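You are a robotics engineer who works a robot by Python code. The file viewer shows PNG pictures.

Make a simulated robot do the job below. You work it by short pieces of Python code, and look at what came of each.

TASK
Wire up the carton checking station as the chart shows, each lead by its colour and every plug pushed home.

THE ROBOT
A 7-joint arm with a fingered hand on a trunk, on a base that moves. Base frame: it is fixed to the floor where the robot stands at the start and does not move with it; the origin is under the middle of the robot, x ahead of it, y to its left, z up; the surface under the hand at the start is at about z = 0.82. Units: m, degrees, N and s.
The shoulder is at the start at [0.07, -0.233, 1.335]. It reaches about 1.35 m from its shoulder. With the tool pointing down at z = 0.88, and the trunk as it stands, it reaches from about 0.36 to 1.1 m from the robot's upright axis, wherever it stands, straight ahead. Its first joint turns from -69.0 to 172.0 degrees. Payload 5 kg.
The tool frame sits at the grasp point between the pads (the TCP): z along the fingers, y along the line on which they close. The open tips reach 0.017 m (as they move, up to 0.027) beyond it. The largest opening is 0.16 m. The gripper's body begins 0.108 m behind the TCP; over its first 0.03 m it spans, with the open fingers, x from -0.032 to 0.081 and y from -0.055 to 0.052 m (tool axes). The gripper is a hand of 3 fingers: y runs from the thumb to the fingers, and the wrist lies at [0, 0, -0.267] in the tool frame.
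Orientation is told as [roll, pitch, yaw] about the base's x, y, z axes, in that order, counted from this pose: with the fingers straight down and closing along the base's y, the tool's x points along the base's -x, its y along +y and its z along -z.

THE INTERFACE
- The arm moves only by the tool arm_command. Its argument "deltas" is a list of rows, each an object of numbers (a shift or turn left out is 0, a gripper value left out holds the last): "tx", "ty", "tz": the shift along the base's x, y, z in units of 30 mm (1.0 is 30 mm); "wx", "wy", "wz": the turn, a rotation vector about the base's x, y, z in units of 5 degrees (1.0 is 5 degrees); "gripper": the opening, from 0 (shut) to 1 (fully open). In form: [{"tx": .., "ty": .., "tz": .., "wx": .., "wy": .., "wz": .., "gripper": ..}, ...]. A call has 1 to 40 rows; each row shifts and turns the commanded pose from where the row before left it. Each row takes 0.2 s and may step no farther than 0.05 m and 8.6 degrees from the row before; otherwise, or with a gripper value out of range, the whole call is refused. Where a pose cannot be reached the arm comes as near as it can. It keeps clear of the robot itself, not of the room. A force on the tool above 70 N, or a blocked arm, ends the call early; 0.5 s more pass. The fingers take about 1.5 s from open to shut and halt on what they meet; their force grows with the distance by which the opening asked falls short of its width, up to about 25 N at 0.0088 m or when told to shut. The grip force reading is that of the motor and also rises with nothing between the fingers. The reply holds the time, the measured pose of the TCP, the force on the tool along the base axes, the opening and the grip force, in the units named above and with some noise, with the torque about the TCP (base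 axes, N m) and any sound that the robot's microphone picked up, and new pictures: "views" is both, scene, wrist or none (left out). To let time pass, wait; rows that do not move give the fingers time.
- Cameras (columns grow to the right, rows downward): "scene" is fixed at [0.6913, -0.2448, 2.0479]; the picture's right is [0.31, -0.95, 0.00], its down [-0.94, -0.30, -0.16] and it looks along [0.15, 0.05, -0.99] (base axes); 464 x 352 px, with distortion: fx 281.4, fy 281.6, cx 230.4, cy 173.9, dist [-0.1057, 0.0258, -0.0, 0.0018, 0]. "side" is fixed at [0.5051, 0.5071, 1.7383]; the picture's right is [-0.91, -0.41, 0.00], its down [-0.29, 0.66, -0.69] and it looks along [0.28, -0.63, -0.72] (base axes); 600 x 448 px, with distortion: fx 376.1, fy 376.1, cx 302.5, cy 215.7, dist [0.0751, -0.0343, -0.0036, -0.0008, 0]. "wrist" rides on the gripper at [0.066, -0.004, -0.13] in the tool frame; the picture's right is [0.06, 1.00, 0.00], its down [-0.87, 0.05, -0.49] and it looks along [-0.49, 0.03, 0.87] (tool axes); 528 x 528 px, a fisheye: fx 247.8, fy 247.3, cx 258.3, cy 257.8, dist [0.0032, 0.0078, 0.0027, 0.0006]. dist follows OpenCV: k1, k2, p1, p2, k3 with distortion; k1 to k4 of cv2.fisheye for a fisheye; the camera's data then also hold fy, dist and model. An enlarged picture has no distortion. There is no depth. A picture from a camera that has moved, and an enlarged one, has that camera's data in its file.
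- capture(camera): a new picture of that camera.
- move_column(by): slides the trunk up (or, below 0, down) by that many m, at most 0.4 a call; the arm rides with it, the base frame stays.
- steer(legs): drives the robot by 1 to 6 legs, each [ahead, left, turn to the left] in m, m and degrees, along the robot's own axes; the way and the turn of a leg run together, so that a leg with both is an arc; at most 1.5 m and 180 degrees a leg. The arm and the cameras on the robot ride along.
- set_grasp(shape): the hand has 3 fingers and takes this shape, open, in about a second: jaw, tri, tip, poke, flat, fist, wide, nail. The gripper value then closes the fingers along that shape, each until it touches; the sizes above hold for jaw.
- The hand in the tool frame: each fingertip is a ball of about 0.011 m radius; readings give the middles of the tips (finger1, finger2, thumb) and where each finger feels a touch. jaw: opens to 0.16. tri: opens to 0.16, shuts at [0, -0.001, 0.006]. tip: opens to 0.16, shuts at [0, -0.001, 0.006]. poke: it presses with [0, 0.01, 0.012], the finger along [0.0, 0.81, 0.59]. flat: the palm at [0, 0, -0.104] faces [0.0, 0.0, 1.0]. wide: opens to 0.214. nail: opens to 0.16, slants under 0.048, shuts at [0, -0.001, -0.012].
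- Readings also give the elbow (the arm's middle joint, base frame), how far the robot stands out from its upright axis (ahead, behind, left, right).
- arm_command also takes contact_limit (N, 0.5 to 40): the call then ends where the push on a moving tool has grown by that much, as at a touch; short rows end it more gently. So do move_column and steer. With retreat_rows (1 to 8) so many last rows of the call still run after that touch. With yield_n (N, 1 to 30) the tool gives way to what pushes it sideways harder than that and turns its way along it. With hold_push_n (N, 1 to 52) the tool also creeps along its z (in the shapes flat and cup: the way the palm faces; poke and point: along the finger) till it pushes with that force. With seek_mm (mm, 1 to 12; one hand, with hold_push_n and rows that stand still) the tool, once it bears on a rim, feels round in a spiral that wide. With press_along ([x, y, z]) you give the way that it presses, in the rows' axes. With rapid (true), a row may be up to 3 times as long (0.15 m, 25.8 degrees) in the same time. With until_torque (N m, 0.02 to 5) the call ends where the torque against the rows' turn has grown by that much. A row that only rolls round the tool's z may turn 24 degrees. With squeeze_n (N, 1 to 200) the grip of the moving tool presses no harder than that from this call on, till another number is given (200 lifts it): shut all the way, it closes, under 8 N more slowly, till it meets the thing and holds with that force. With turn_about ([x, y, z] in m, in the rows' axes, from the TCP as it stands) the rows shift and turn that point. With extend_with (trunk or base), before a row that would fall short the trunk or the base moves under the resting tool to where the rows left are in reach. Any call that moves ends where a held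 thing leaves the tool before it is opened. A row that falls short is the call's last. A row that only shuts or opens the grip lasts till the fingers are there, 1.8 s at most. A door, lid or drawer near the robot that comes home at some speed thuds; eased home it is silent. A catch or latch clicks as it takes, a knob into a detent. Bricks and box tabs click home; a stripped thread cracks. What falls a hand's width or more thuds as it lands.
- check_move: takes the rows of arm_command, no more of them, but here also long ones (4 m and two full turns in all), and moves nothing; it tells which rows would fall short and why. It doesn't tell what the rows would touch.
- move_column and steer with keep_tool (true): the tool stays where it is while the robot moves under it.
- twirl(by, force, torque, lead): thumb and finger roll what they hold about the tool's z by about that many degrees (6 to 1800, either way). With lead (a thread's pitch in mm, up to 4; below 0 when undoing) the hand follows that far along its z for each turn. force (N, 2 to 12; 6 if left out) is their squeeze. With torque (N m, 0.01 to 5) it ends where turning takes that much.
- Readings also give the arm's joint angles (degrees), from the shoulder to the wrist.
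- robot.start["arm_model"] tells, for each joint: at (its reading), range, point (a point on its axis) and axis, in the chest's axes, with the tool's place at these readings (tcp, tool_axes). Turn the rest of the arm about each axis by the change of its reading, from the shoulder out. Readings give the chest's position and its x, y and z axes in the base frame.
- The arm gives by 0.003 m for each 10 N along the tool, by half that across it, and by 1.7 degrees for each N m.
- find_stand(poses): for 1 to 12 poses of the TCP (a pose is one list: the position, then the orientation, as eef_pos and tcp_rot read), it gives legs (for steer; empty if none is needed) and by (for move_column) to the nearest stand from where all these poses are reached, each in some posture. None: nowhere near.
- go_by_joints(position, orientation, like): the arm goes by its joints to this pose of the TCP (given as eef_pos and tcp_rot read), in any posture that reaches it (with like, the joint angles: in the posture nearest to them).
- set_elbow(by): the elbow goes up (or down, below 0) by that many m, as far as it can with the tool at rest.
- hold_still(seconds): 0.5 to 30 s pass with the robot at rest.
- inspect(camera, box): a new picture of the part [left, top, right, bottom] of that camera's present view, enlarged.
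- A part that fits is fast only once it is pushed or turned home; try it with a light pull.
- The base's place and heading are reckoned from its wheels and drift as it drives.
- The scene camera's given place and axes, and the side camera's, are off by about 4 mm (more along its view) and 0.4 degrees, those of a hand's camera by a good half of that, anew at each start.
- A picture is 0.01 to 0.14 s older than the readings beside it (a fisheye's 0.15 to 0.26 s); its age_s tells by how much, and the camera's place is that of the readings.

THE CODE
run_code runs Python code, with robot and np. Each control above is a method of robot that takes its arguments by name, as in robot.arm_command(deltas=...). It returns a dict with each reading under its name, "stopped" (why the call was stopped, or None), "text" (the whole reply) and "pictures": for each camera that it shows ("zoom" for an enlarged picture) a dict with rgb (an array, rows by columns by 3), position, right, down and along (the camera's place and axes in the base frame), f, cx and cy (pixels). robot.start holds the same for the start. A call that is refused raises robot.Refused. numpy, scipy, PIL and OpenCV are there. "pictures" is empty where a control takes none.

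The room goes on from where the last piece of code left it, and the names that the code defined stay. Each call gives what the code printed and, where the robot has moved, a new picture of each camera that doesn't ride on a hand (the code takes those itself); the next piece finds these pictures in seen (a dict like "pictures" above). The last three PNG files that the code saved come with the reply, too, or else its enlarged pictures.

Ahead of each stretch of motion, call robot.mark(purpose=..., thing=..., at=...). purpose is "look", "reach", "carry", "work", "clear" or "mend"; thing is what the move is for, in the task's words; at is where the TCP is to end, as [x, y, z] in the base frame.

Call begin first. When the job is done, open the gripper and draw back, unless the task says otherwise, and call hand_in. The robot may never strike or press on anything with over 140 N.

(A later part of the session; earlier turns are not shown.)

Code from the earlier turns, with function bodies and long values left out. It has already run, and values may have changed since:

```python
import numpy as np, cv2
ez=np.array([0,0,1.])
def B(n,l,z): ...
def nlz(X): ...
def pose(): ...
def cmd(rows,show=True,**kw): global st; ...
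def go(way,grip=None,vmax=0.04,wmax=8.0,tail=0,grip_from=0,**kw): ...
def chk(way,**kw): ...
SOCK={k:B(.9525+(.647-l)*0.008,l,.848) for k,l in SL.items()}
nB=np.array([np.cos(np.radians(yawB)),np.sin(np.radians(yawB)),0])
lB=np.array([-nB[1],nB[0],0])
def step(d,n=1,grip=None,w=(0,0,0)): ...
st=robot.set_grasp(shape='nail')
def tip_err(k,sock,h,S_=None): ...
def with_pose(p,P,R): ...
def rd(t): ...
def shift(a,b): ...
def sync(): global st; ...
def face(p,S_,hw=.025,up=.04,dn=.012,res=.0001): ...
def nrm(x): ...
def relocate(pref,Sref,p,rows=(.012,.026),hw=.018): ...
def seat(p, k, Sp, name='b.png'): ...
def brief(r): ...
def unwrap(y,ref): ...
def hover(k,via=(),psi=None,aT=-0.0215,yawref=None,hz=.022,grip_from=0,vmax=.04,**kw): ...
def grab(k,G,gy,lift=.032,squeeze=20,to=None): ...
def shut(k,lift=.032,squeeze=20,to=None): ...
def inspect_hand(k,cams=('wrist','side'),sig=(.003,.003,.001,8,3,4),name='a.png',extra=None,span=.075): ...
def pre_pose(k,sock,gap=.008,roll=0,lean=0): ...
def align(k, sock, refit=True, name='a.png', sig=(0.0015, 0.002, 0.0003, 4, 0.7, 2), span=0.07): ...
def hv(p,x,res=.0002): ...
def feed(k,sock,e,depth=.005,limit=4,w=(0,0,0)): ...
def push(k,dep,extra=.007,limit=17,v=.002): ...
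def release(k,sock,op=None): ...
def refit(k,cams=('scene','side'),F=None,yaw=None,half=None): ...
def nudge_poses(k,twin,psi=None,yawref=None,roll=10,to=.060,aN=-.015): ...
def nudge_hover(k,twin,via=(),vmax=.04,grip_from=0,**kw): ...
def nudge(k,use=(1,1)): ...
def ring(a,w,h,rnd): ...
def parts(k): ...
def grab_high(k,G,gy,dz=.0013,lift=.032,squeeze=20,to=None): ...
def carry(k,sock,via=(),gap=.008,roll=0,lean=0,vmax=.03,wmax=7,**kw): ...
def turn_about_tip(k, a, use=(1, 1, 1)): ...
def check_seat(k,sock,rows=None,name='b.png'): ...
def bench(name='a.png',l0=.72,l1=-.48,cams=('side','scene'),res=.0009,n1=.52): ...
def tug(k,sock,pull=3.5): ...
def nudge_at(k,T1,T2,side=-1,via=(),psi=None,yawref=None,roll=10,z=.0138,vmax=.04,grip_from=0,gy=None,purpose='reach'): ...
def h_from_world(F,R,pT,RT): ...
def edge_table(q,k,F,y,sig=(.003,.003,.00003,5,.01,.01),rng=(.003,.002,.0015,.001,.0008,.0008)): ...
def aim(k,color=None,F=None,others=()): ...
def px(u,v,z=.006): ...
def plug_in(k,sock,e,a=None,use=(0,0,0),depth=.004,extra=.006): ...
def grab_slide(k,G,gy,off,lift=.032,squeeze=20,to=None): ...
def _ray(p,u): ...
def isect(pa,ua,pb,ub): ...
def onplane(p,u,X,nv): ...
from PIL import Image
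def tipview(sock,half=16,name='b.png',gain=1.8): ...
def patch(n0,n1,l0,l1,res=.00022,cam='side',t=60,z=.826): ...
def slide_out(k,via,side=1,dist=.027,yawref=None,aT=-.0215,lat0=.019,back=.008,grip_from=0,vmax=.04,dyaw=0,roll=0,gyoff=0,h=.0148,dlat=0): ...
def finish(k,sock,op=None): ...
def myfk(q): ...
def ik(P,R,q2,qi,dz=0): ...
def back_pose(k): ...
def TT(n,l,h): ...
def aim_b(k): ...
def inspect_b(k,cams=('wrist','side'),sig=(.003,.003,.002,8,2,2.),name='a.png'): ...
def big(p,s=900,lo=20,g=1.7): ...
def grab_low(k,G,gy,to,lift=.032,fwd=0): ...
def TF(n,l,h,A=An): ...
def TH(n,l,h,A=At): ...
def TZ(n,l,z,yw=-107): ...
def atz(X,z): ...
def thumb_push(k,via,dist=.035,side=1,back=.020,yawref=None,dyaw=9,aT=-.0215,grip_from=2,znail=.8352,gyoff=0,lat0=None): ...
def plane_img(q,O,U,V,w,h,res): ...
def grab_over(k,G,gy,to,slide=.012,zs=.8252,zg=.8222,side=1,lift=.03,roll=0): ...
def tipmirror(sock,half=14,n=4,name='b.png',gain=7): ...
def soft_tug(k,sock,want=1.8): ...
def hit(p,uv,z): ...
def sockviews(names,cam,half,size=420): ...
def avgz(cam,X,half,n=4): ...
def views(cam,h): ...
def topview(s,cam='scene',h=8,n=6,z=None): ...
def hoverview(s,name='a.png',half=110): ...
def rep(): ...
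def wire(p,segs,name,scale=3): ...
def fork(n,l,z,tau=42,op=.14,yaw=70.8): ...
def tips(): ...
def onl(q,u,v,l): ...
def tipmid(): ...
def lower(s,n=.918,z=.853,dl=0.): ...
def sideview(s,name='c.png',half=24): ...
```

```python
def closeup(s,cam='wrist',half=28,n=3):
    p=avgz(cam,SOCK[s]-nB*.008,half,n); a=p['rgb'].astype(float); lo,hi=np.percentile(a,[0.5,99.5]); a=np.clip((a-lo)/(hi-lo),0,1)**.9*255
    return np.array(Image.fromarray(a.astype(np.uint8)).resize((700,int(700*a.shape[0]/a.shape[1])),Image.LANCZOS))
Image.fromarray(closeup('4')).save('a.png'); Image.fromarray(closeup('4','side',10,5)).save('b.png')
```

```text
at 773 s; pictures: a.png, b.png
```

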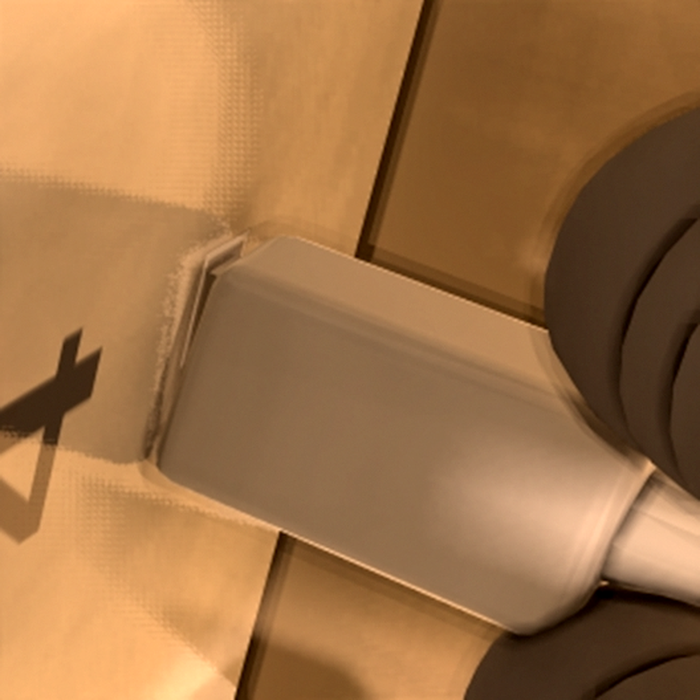

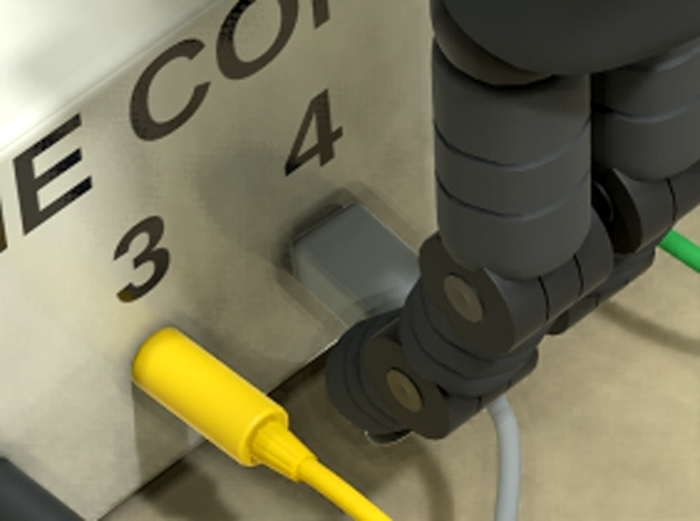

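```python
cmd(step(nB*.0008-lB*.0028,3)+[{},{}],contact_limit=6); sync(); rep(); print('tips',tipmid())
Image.fromarray(closeup('4')).save('b.png'); p=hoverview('4',half=60)
```

```text
t 774.1 [0.9874 0.1201 0.9117] [ 70.7  -0.3 -40.5] F [-15.2   4.    0.2] T [0.5, 0.77, -0.08] op 0.1406 gf 0.1 elb [ 0.58 -0.22  1.41] q [87, 65, -117, 104, -32, -40, -47]  touch: [[0.0059, 0.0776, 0.0083], [-0.0093, 0.0782, 0.0088], -]
[0.9876 0.1203 0.9115] [ 70.6  -0.3 -40.5] F [-15.2   4.    0.2] 0.1406 [[0.0154, 0.0799, 0.007], [-0.0151, 0.082, 0.0055], [-0.0005, -0.0822, 0.0046]] [[[0.0059, 0.0776, 0.0083], [-0.0093, 0.0782, 0.0088], None]] None
tips [0.9302 0.1206 0.8541]
at 774 s; pictures: scene, side, b.png, a.png
```

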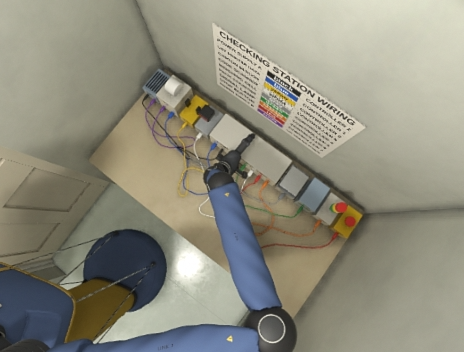

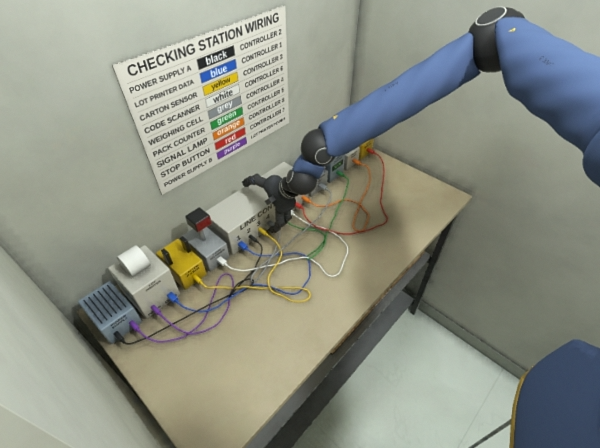

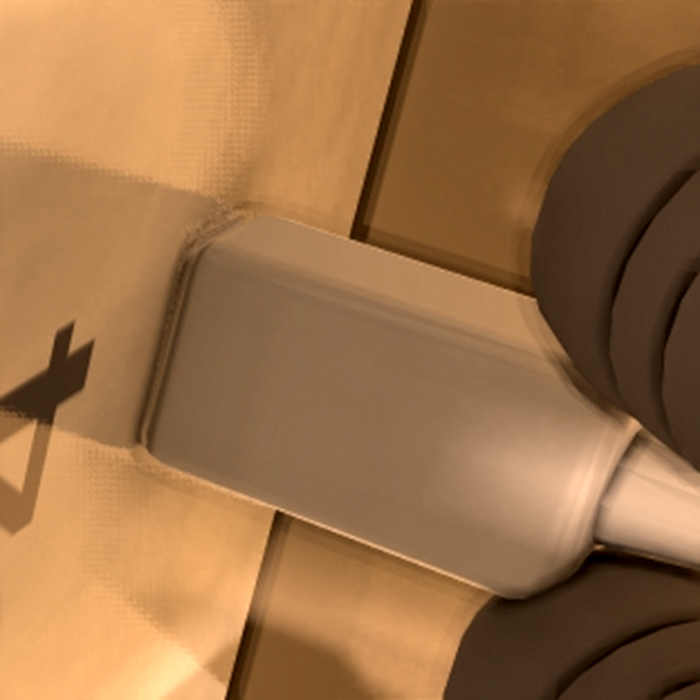

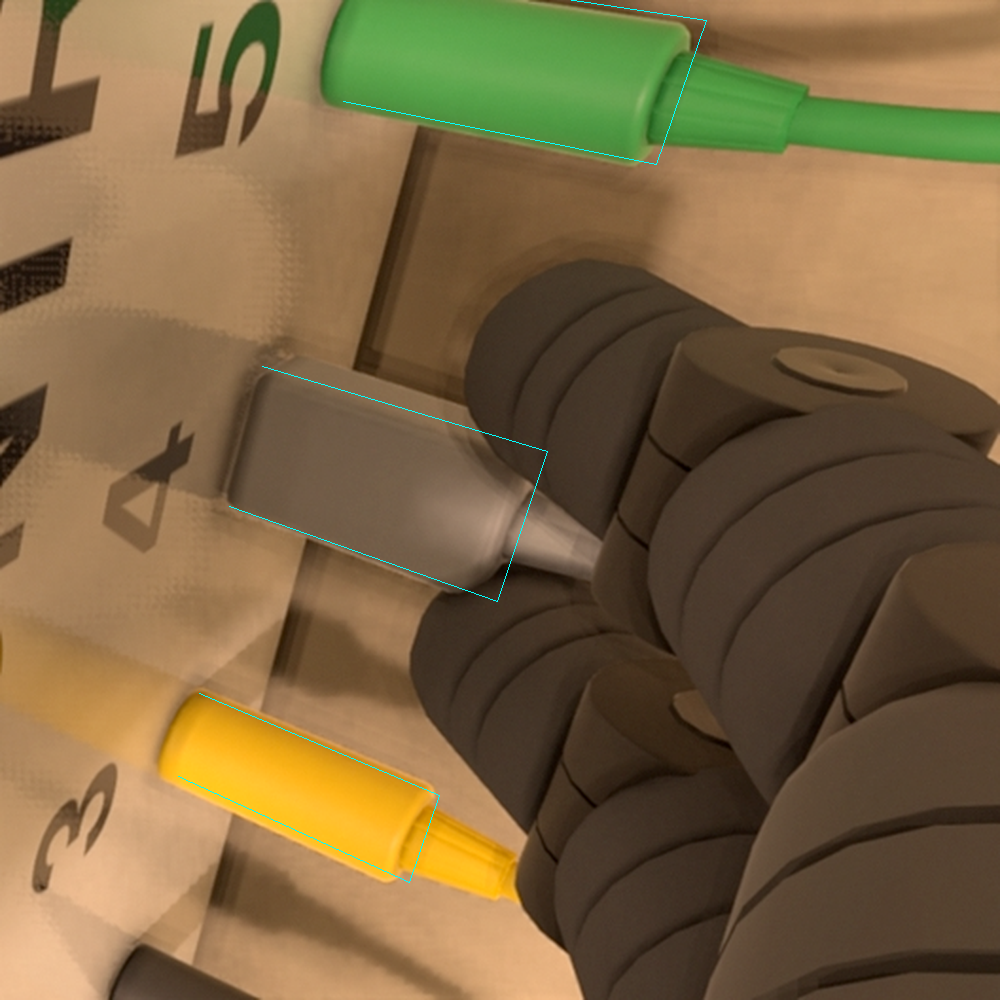

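```python
robot.mark(purpose='mend',thing='white lead plug in controller socket 6',at=fork(.925,.0414,.852)[0].tolist())
cmd(step(-nB*.007+lB*.0006,3)+step(-nB*.009+ez*.001,2)); sync()
P,R=pose(); t=tipmid()
way=[fork(.914,t[1],.872),fork(.914,.095,.882),fork(.916,.0425,.881),fork(.918,.042,.875)]
go(way,vmax=.018,tail=3); sync(); rep(); print('tips',tipmid(),'elbow',nlz(np.array(st['elbow'])))
p=hoverview('6',half=80)
Image.fromarray(np.hstack([topview(s) for s in ['2','3','4','WC']])).save('b.png')
```

```text
t 775.6 [0.9768 0.1202 0.9118] [ 70.7  -0.  -42.2] F [ 0.   0.2 -0.1] T [-0.02, 0.0, -0.01] op 0.1366 gf 0.1 elb [ 0.57 -0.23  1.42] q [87, 66, -119, 106, -30, -43, -47] 
t 777.7 [0.9744 0.0419 0.9345] [ 70.9   0.1 -42.2] F [-0.1  0.1 -0. ] T [-0.02, 0.04, -0.02] op 0.1405 gf 0.0 elb [ 0.51 -0.28  1.42] q [89, 74, -118, 107, -28, -38, -55] 
[0.9748 0.0422 0.9345] [ 71.   -0.  -42.2] F [-0.1  0.1 -0. ] 0.1405 [[0.0147, 0.0801, 0.0064], [-0.0151, 0.0798, 0.0063], [-0.0005, -0.0822, 0.0046]] [] None
tips [0.9198 0.0422 0.876 ] elbow [ 0.5138 -0.2806  1.4176]
at 778 s; pictures: scene, side, a.png, b.png
```

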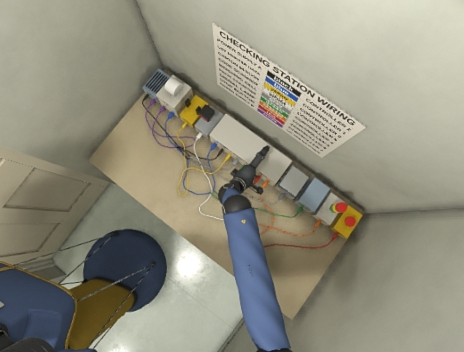

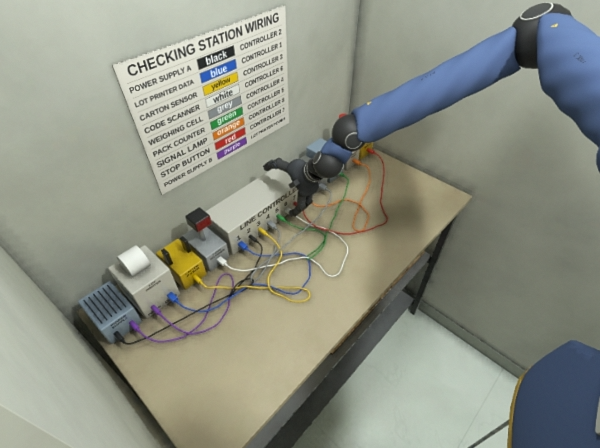

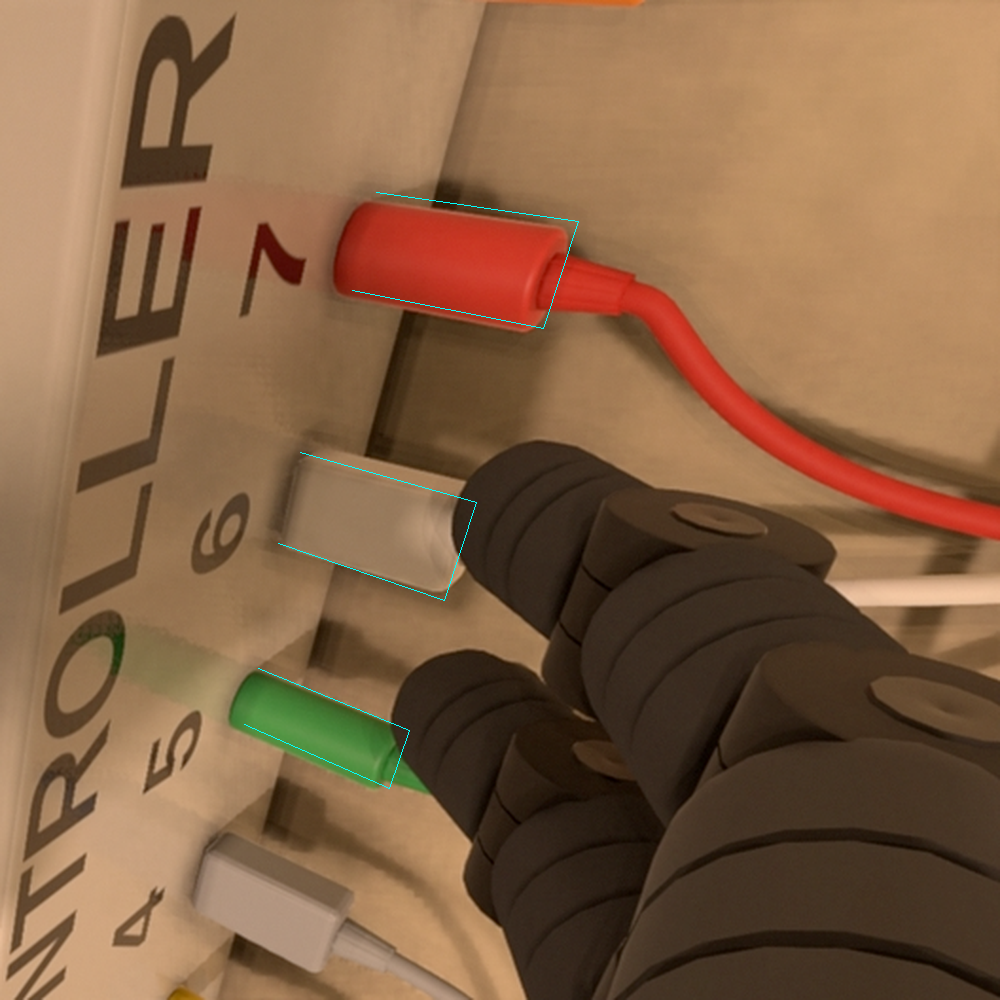

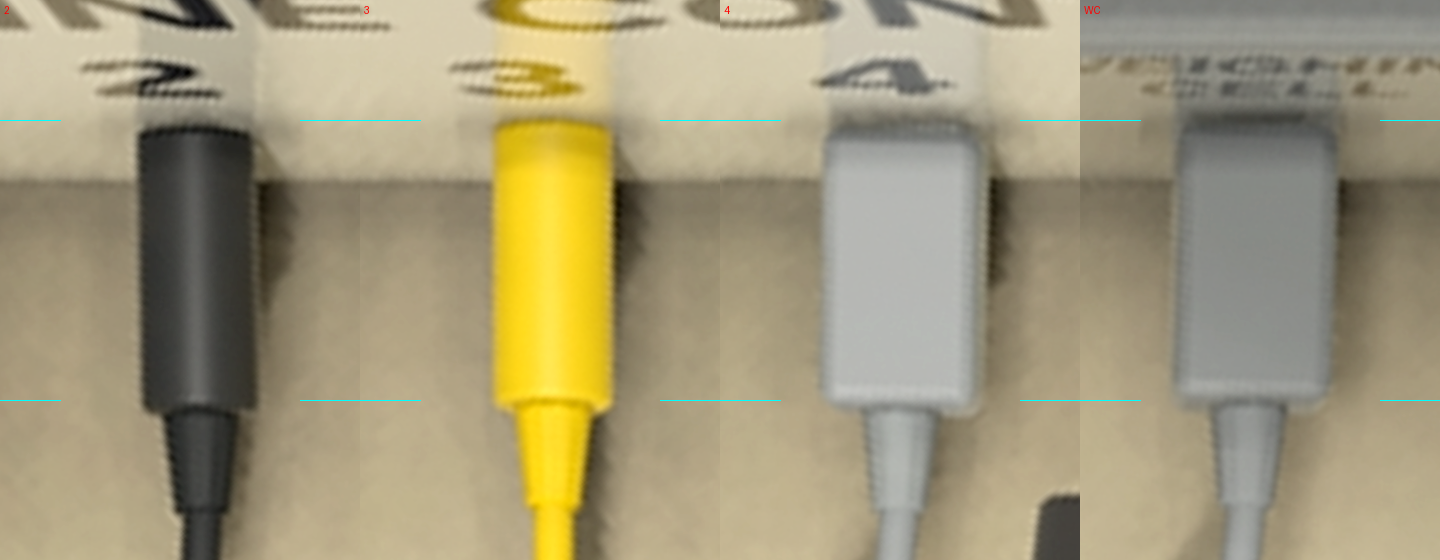

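```python
lower('6',n=.918,z=.8525,dl=-.002); p=hoverview('6',half=60)
```

```text
shift mm [ -1.8  -2.8 -23.5]
t 779.4 [0.9727 0.0386 0.9107] [ 70.9   0.1 -42.2] F [-0.1 -0.1  0.3] T [-0.02, 0.0, -0.03] op 0.1405 gf 0.1 elb [ 0.52 -0.27  1.41] q [87, 74, -118, 105, -25, -38, -56] 
[0.9731 0.0387 0.9106] [ 70.9   0.1 -42.1] F [-0.1 -0.1  0.3] 0.1405 [[0.0147, 0.0801, 0.0064], [-0.0151, 0.0798, 0.0063], [-0.0005, -0.0822, 0.0046]] [] None
tips [0.9181 0.0387 0.8523]
at 779 s; pictures: scene, side, a.png
```

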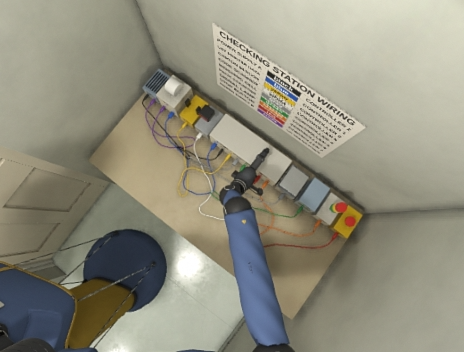

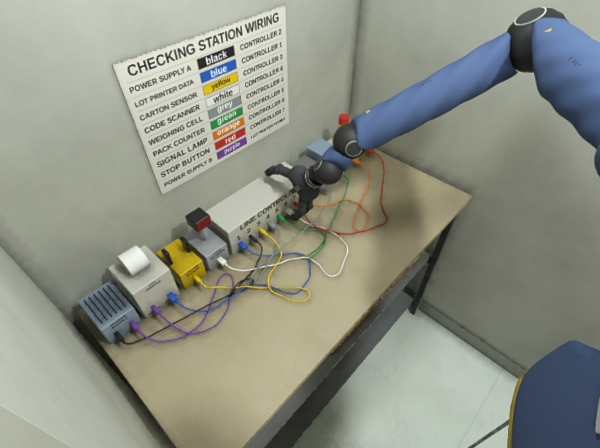

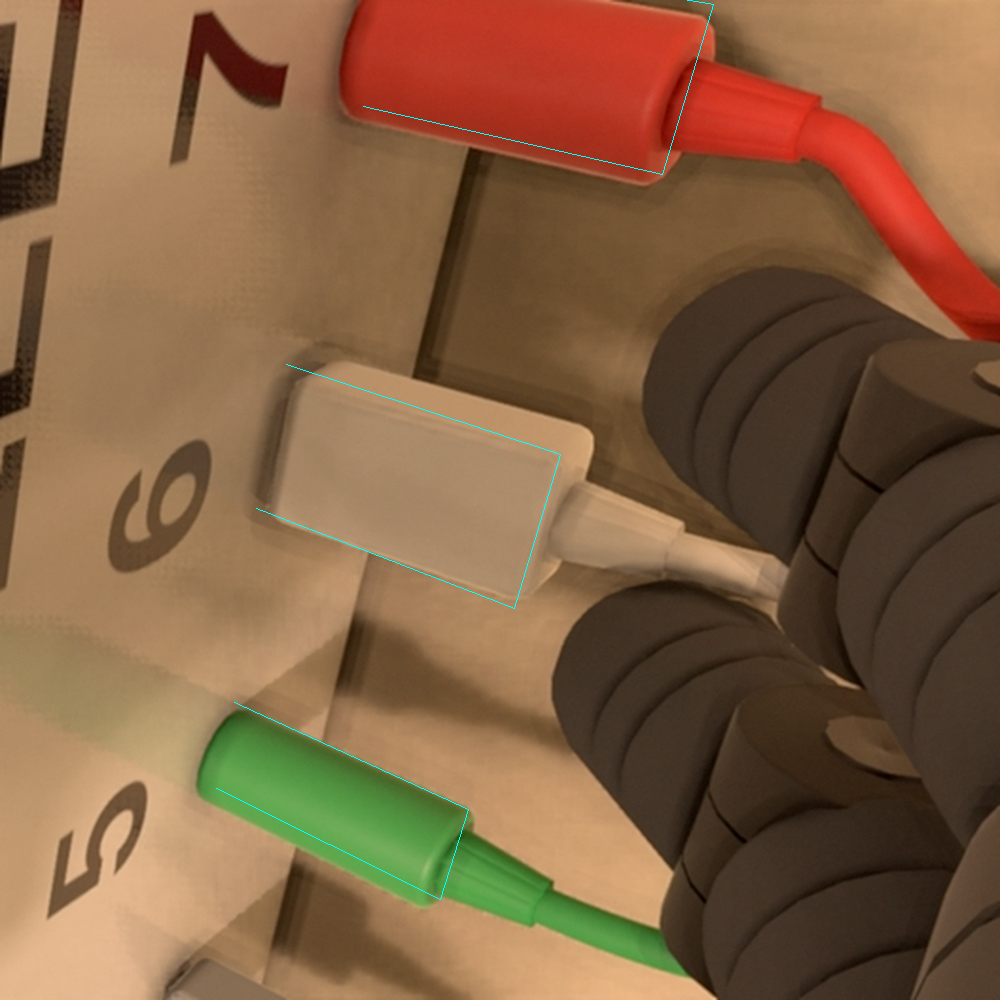

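```python
robot.mark(purpose='work',thing='white lead plug in controller socket 6',at=fork(.928,.039,.852)[0].tolist())
cmd(step(nB*.006-lB*.0005-ez*.0005,3)+step(nB*.0095+lB*.001+ez*.0005,8)+[{},{}],contact_limit=12); sync(); rep(); print('tips',tipmid())
p=hoverview('6',half=60); Image.fromarray(closeup('6')).save('b.png')
```

```text
t 782.5 [0.9863 0.04   0.9119] [ 71.   -0.1 -41.4] F [-7.   1.5 -0.1] T [0.22, 0.43, -0.02] op 0.1427 gf 0.1 elb [ 0.52 -0.27  1.41] q [87, 73, -118, 104, -27, -36, -55]  touch: [[0.006, 0.0782, 0.0089], [-0.0106, 0.0784, 0.0089], -]
[0.9869 0.0399 0.9119] [ 71.   -0.1 -41.3] F [-7.   1.5 -0.1] 0.1427 [[0.0155, 0.0806, 0.0056], [-0.0146, 0.0847, 0.0068], [-0.0005, -0.0822, 0.0046]] [[[0.006, 0.0782, 0.0089], [-0.0106, 0.0784, 0.0089], None]] None
tips [0.9289 0.0393 0.8527]
at 782 s; pictures: scene, side, a.png, b.png
```

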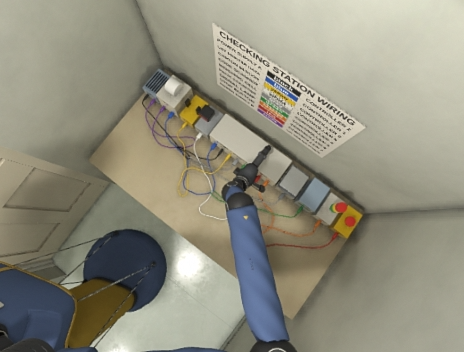

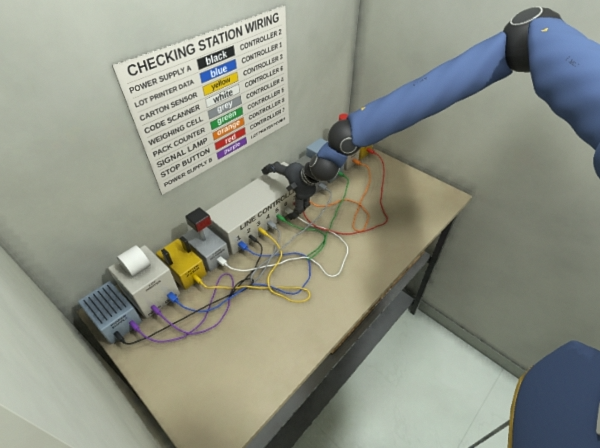

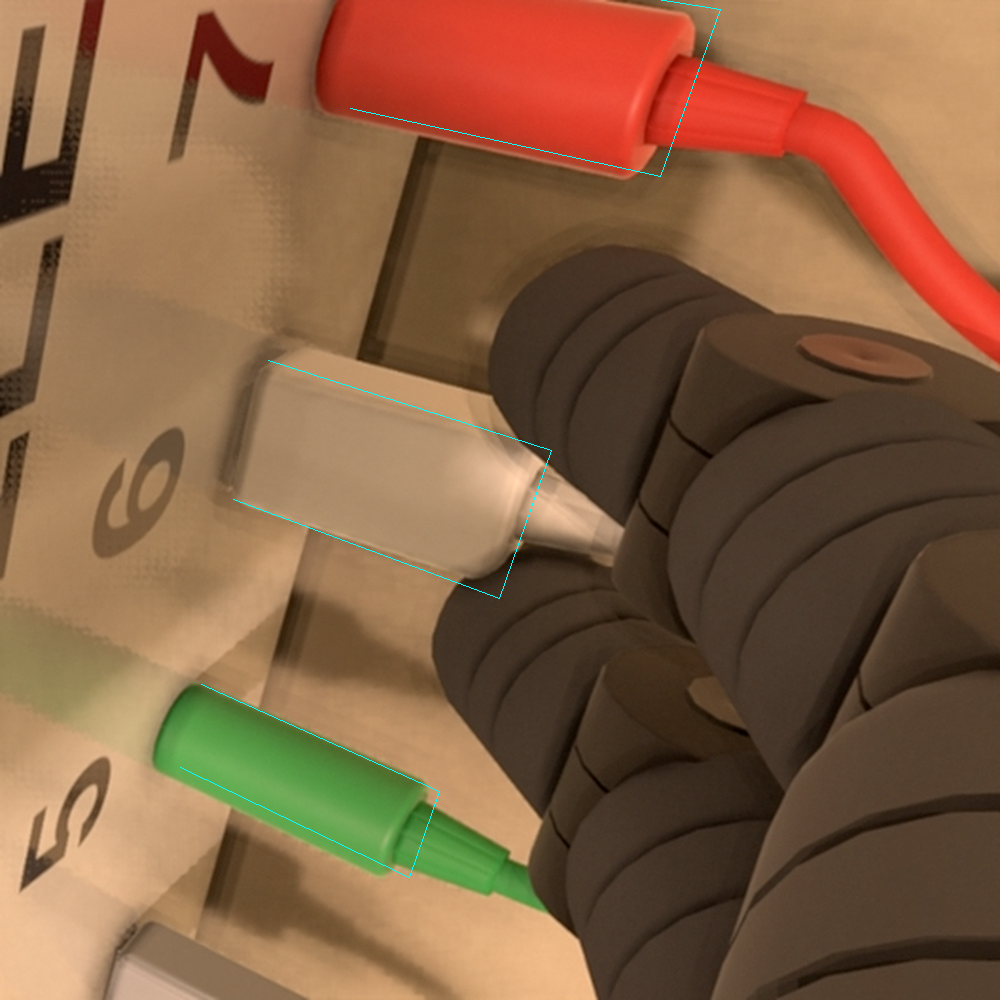

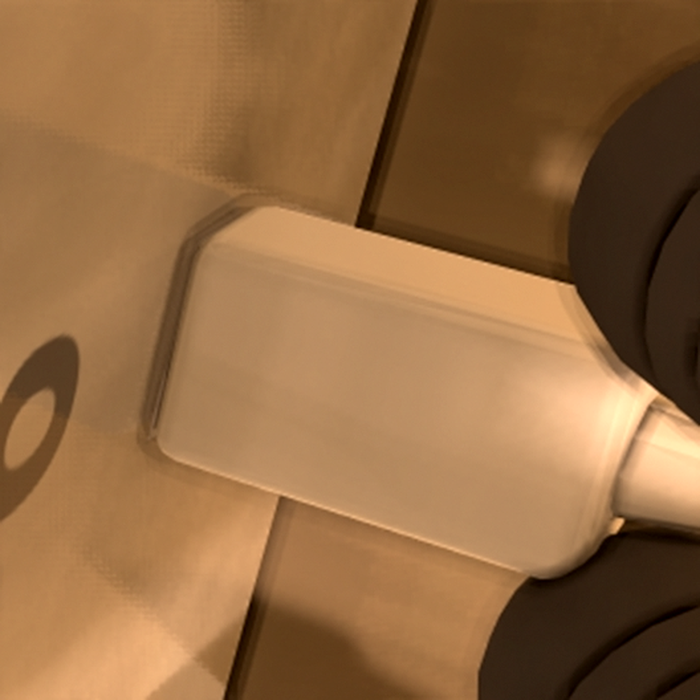

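```python
cmd(step(nB*.0052+lB*.0018+ez*.0005,5)+[{},{}],contact_limit=9); sync(); rep(); print('tips',tipmid())
p=hoverview('6',half=60); Image.fromarray(closeup('6')).save('b.png')
```

```text
t 784.4 [0.989  0.0412 0.9121] [ 71.   -0.1 -40.5] F [-13.9   2.4   0.1] T [0.42, 0.79, -0.04] op 0.1408 gf 0.0 elb [ 0.53 -0.27  1.41] q [87, 72, -117, 103, -28, -35, -55]  touch: [[0.0079, 0.0784, 0.0081], [-0.0091, 0.0796, 0.0084], -]
[0.9893 0.0417 0.9124] [ 70.9  -0.1 -40.5] F [-13.9   2.4   0.1] 0.1408 [[0.015, 0.0813, 0.0061], [-0.0144, 0.0818, 0.0056], [-0.0005, -0.0822, 0.0046]] [[[0.0079, 0.0784, 0.0081], [-0.0091, 0.0796, 0.0084], None]] None
tips [0.9311 0.0414 0.8549]
at 784 s; pictures: scene, side, a.png, b.png
```

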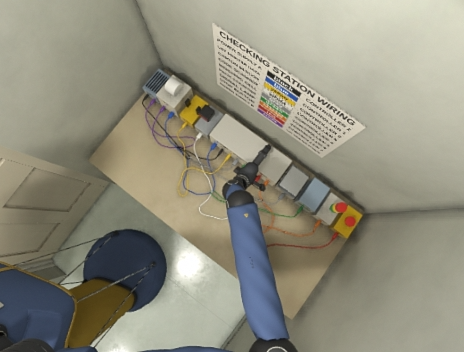

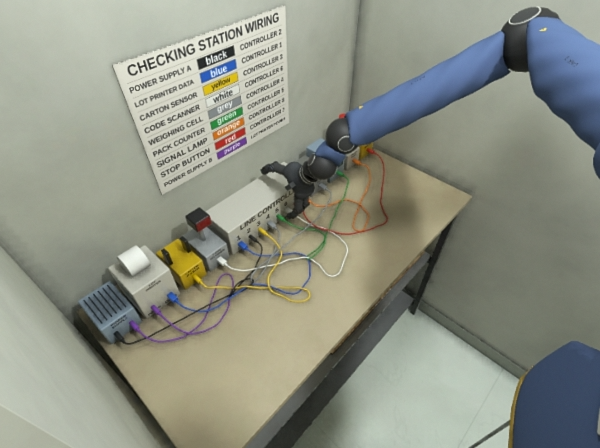

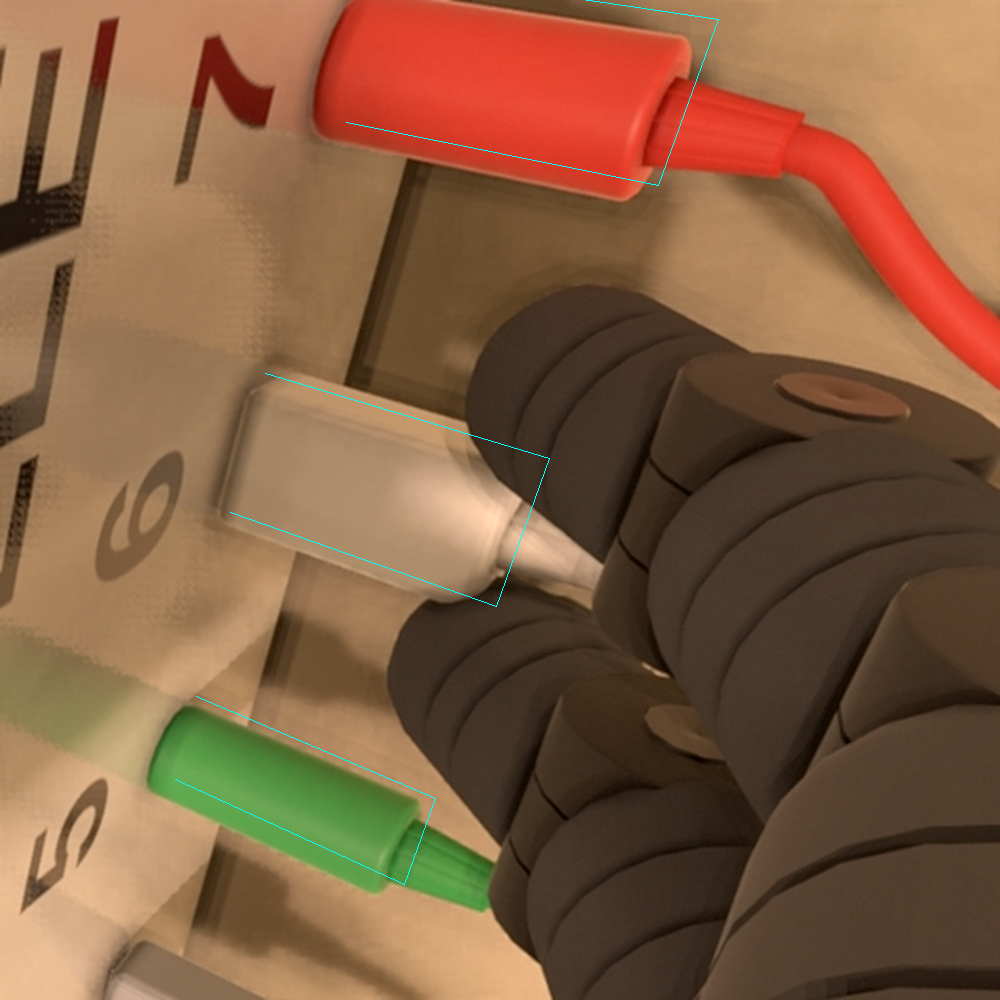

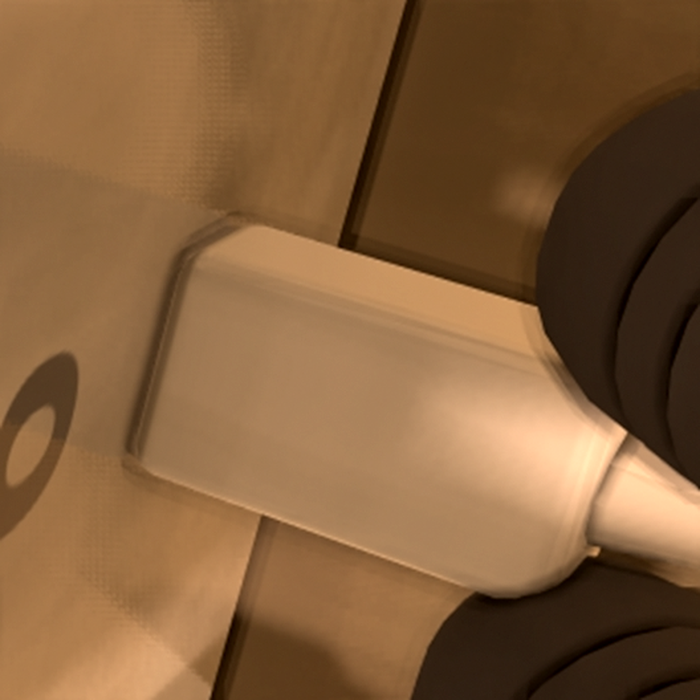

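```python
A2=(-16.5,-1,2)
robot.mark(purpose='mend',thing='black lead plug in controller socket 2',at=B(0.933,0.2014,0.8595).tolist())
cmd(step(-nB*.011+lB*.0003,7)+step(-nB*.007+ez*.001,2)); sync(); t=tipmid()
way=[fork(.911,t[1],.875),fork(.900,.055,.912),(B(0.926,0.11,0.972),(40,0,-25)),(B(0.915,0.175,0.945),(0,0,-5)),(B(0.930,0.2014,0.905),A2),(B(0.932,0.2014,0.880),A2)]
chk(way); go(way,grip=.012,grip_from=3,tail=4); sync(); rep()
p=hoverview('2',half=90)
Image.fromarray(np.hstack([topview(s) for s in ['6','SC','7','SL']])).save('b.png')
```

```text
t 786.6 [0.9753 0.0418 0.9132] [ 70.9   0.  -42.1] F [0.2 0.2 0.4] T [0.05, 0.02, -0.02] op 0.1356 gf 0.1 elb [ 0.52 -0.27  1.41] q [86, 73, -117, 105, -26, -38, -56] 
16 rows; every row is in reach
t 791.0 [0.9299 0.2004 0.88  ] [-16.4  -1.2   2. ] F [-0.   0.1 -0.1] T [0.01, 0.01, -0.01] op 0.0111 gf 0.1 elb [ 0.66 -0.11  1.4 ] q [87, 51, -109, 87, -66, -1, 52] 
[0.9301 0.2001 0.8803] [-16.5  -1.2   2. ] F [-0.   0.1 -0.1] 0.0111 [[0.0146, 0.0166, 0.0054], [-0.015, 0.0163, 0.0058], [0.0001, -0.0176, 0.0051]] [] None
at 791 s; pictures: scene, side, a.png, b.png
```

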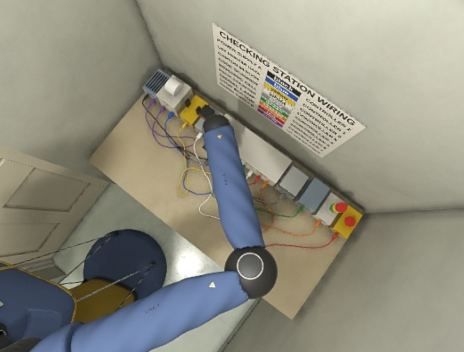

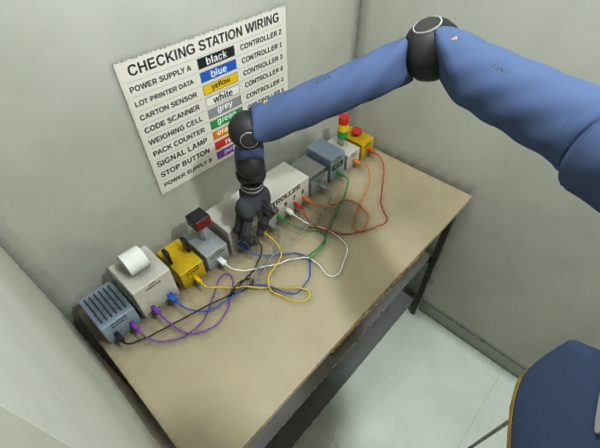

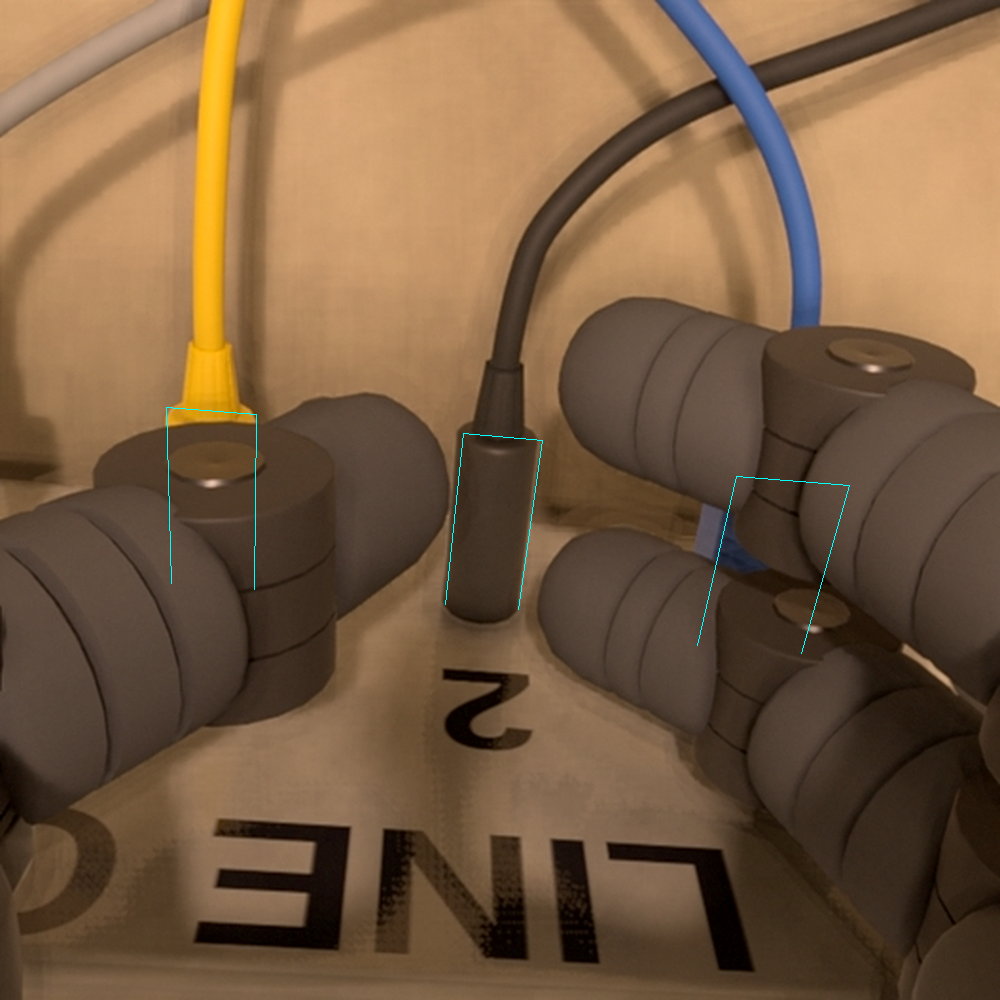

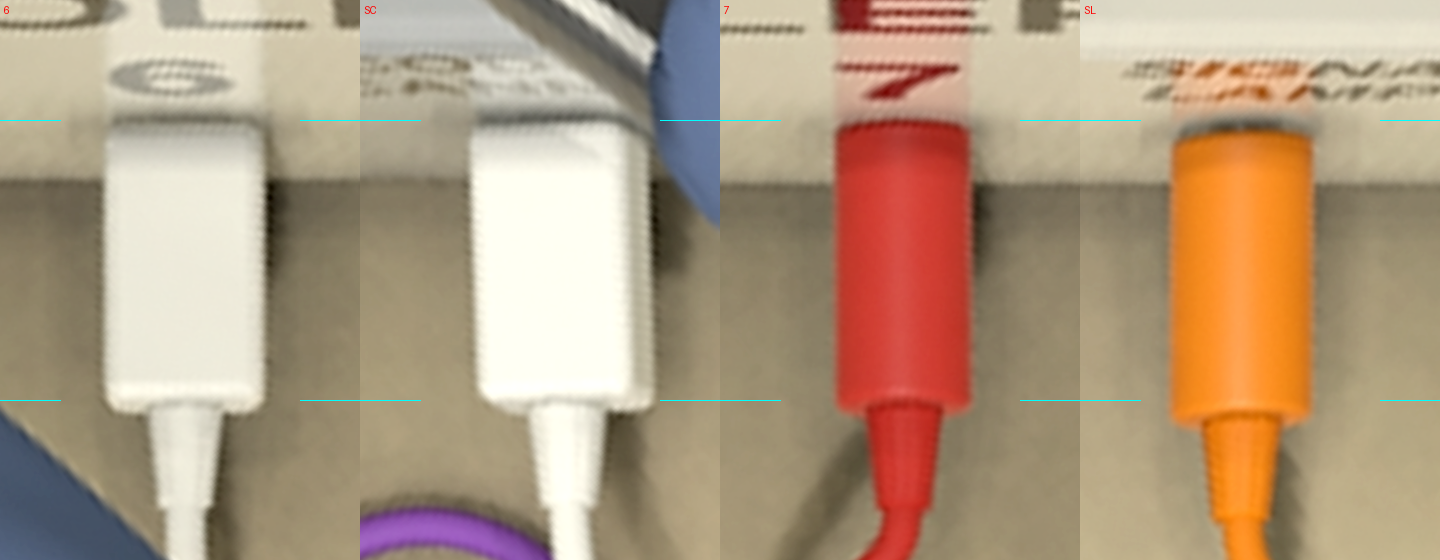

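```python
cmd(step(lB*.001+nB*.002-ez*.010,3)+step(-ez*.011,4)+[{},{}],contact_limit=4.5); sync(); rep()
p=hoverview('2',half=90)
```

```text
t 793.2 [0.9334 0.2018 0.8613] [-16.4  -1.2   2.1] F [-0.7 -1.3  2.8] T [0.11, -0.05, 0.02] op 0.0108 gf 0.0 elb [ 0.66 -0.1   1.4 ] q [85, 51, -109, 85, -64, -1, 51]  touch: [-, [-0.0159, 0.0315, 0.0055], -]
[0.9332 0.2015 0.8614] [-16.5  -1.3   2.2] F [-0.7 -1.3  2.8] 0.0108 [[0.0146, 0.0166, 0.0054], [-0.0153, 0.0149, 0.006], [0.0001, -0.0176, 0.0051]] [[None, [-0.0159, 0.0315, 0.0055], None]] None
at 793 s; pictures: scene, side, a.png
```

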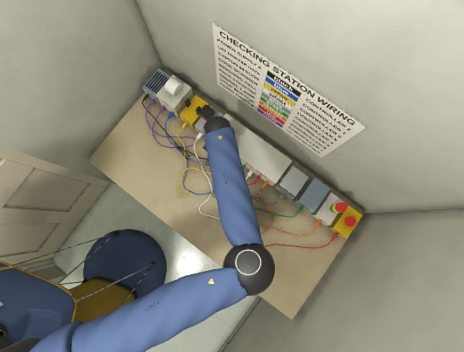

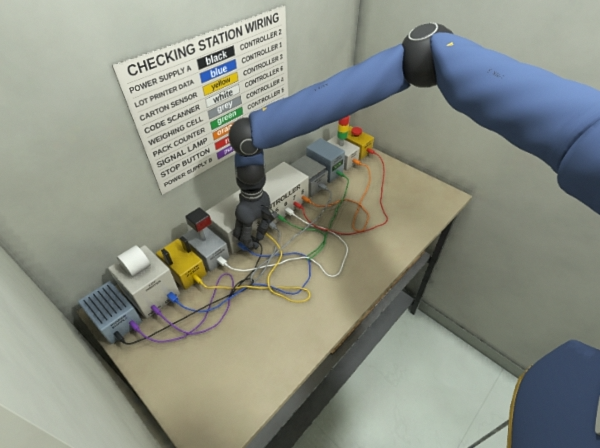

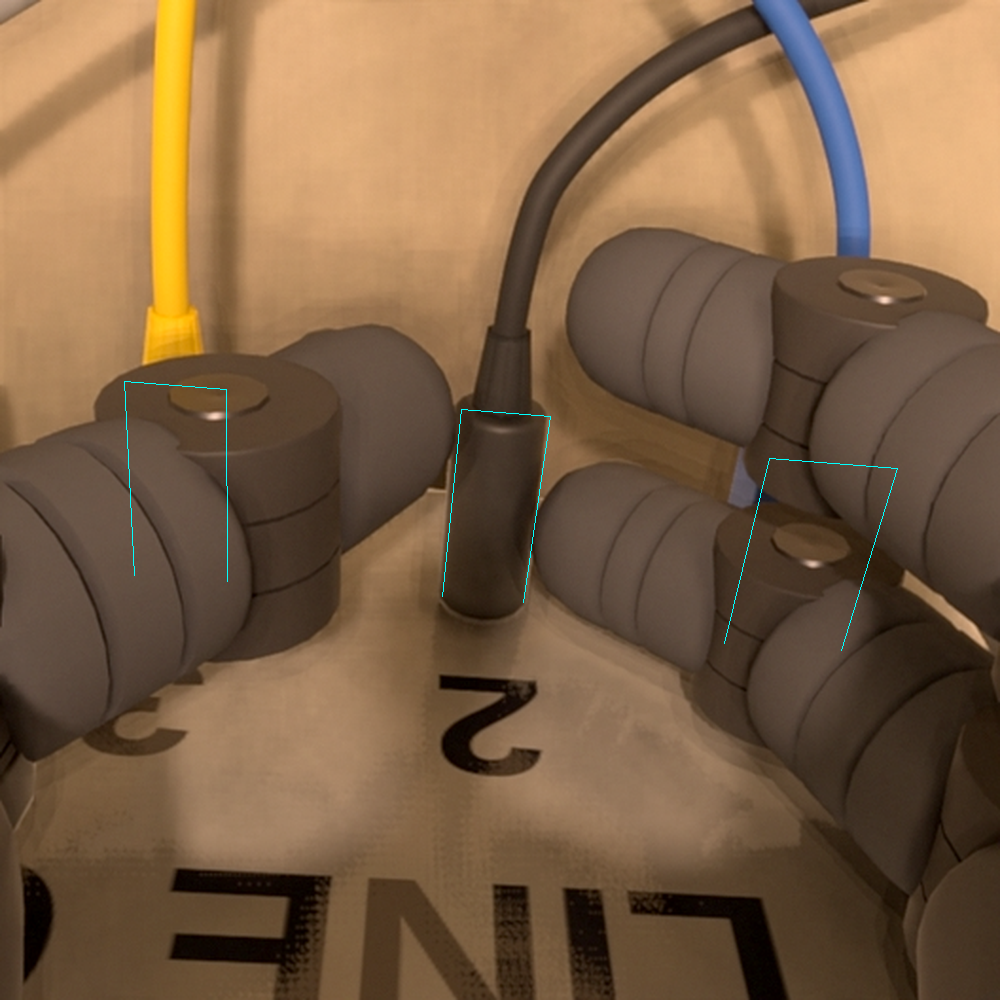

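```python
cmd(step(-ez*.001-lB*.0006,2,grip=0.0,w=nB*3.5)+[{},{},{}],squeeze_n=8); sync(); rep()
p=hoverview('2',half=90)
```

```text
t 794.5 [0.9317 0.2012 0.8585] [-16.5  -1.    5.4] F [ 0.5 -0.3  1.6] T [-0.02, -0.03, 0.02] op 0.0044 gf 7.6 elb [ 0.66 -0.12  1.39] q [84, 52, -108, 85, -62, 1, 49]  touch: [[0.0099, 0.0022, 0.01], [-0.0147, 0.0046, 0.0074], [-0.0003, -0.0071, 0.0077]]
[0.9325 0.2011 0.8585] [-16.4  -0.9   5.4] F [ 0.5 -0.3  1.6] 0.0044 [[0.0149, 0.009, 0.0063], [-0.0147, 0.0133, 0.0067], [0.0001, -0.0158, 0.0043]] [[[0.0099, 0.0022, 0.01], [-0.0147, 0.0046, 0.0074], [-0.0003, -0.0071, 0.0077]]] None
at 795 s; pictures: scene, side, a.png
```

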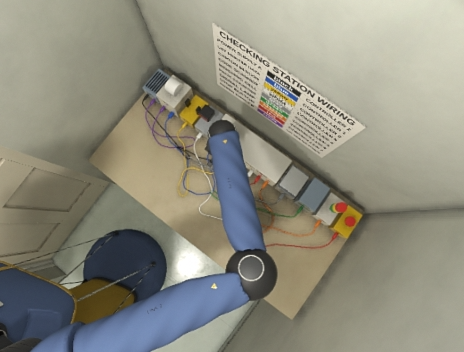

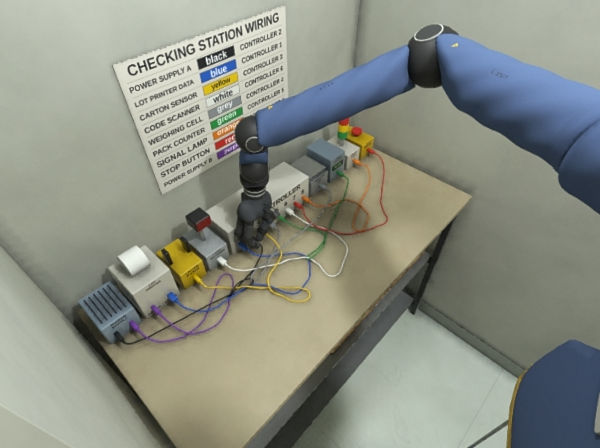

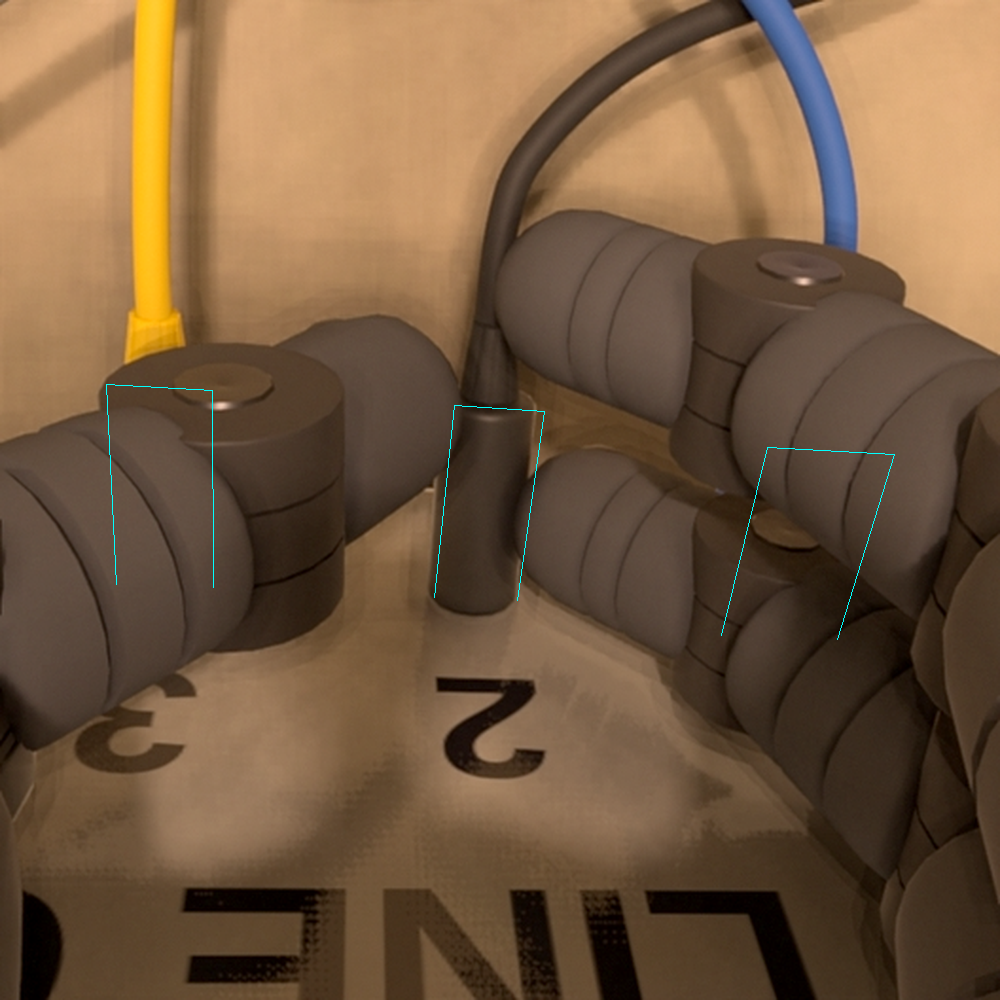

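```python
robot.mark(purpose='work',thing='black lead plug in controller socket 2',at=B(0.935,0.2014,0.859).tolist())
cmd([dict(gripper=0.0),{}]+step(nB*.0052+lB*.0007,4)+[{},{}],squeeze_n=20,contact_limit=14); sync(); rep()
g=check_seat('K1','2')
```

```text
t 796.6 [0.9318 0.2014 0.858 ] [-16.2  -0.9   5.5] F [-13.7  -0.8   3.4] T [-0.01, -0.04, 0.01] op 0.0039 gf 19.9 elb [ 0.65 -0.12  1.39] q [84, 52, -108, 85, -62, 1, 49] stopped in row 8: the force on the tool changed by as much a touch: [[0.0108, 0.0027, 0.0096], [-0.0147, 0.0043, 0.0065], [-0.0009, -0.0056, 0.008]]
[0.9323 0.2016 0.8583] [-16.4  -0.8   5.6] F [-13.7  -0.8   3.4] 0.0039 [[0.0151, 0.0083, 0.0062], [-0.0148, 0.0112, 0.0068], [-0.0003, -0.0137, 0.004]] [[[0.0108, 0.0027, 0.0096], [-0.0147, 0.0043, 0.0065], [-0.0009, -0.0056, 0.008]]] stopped in row 8: the force on the tool changed by as much as was asked; the commanded pose now lies on the row's line, as far along as the tool got
match 0.93 gap mm 0.9
at 797 s; pictures: scene, side, b.png
```

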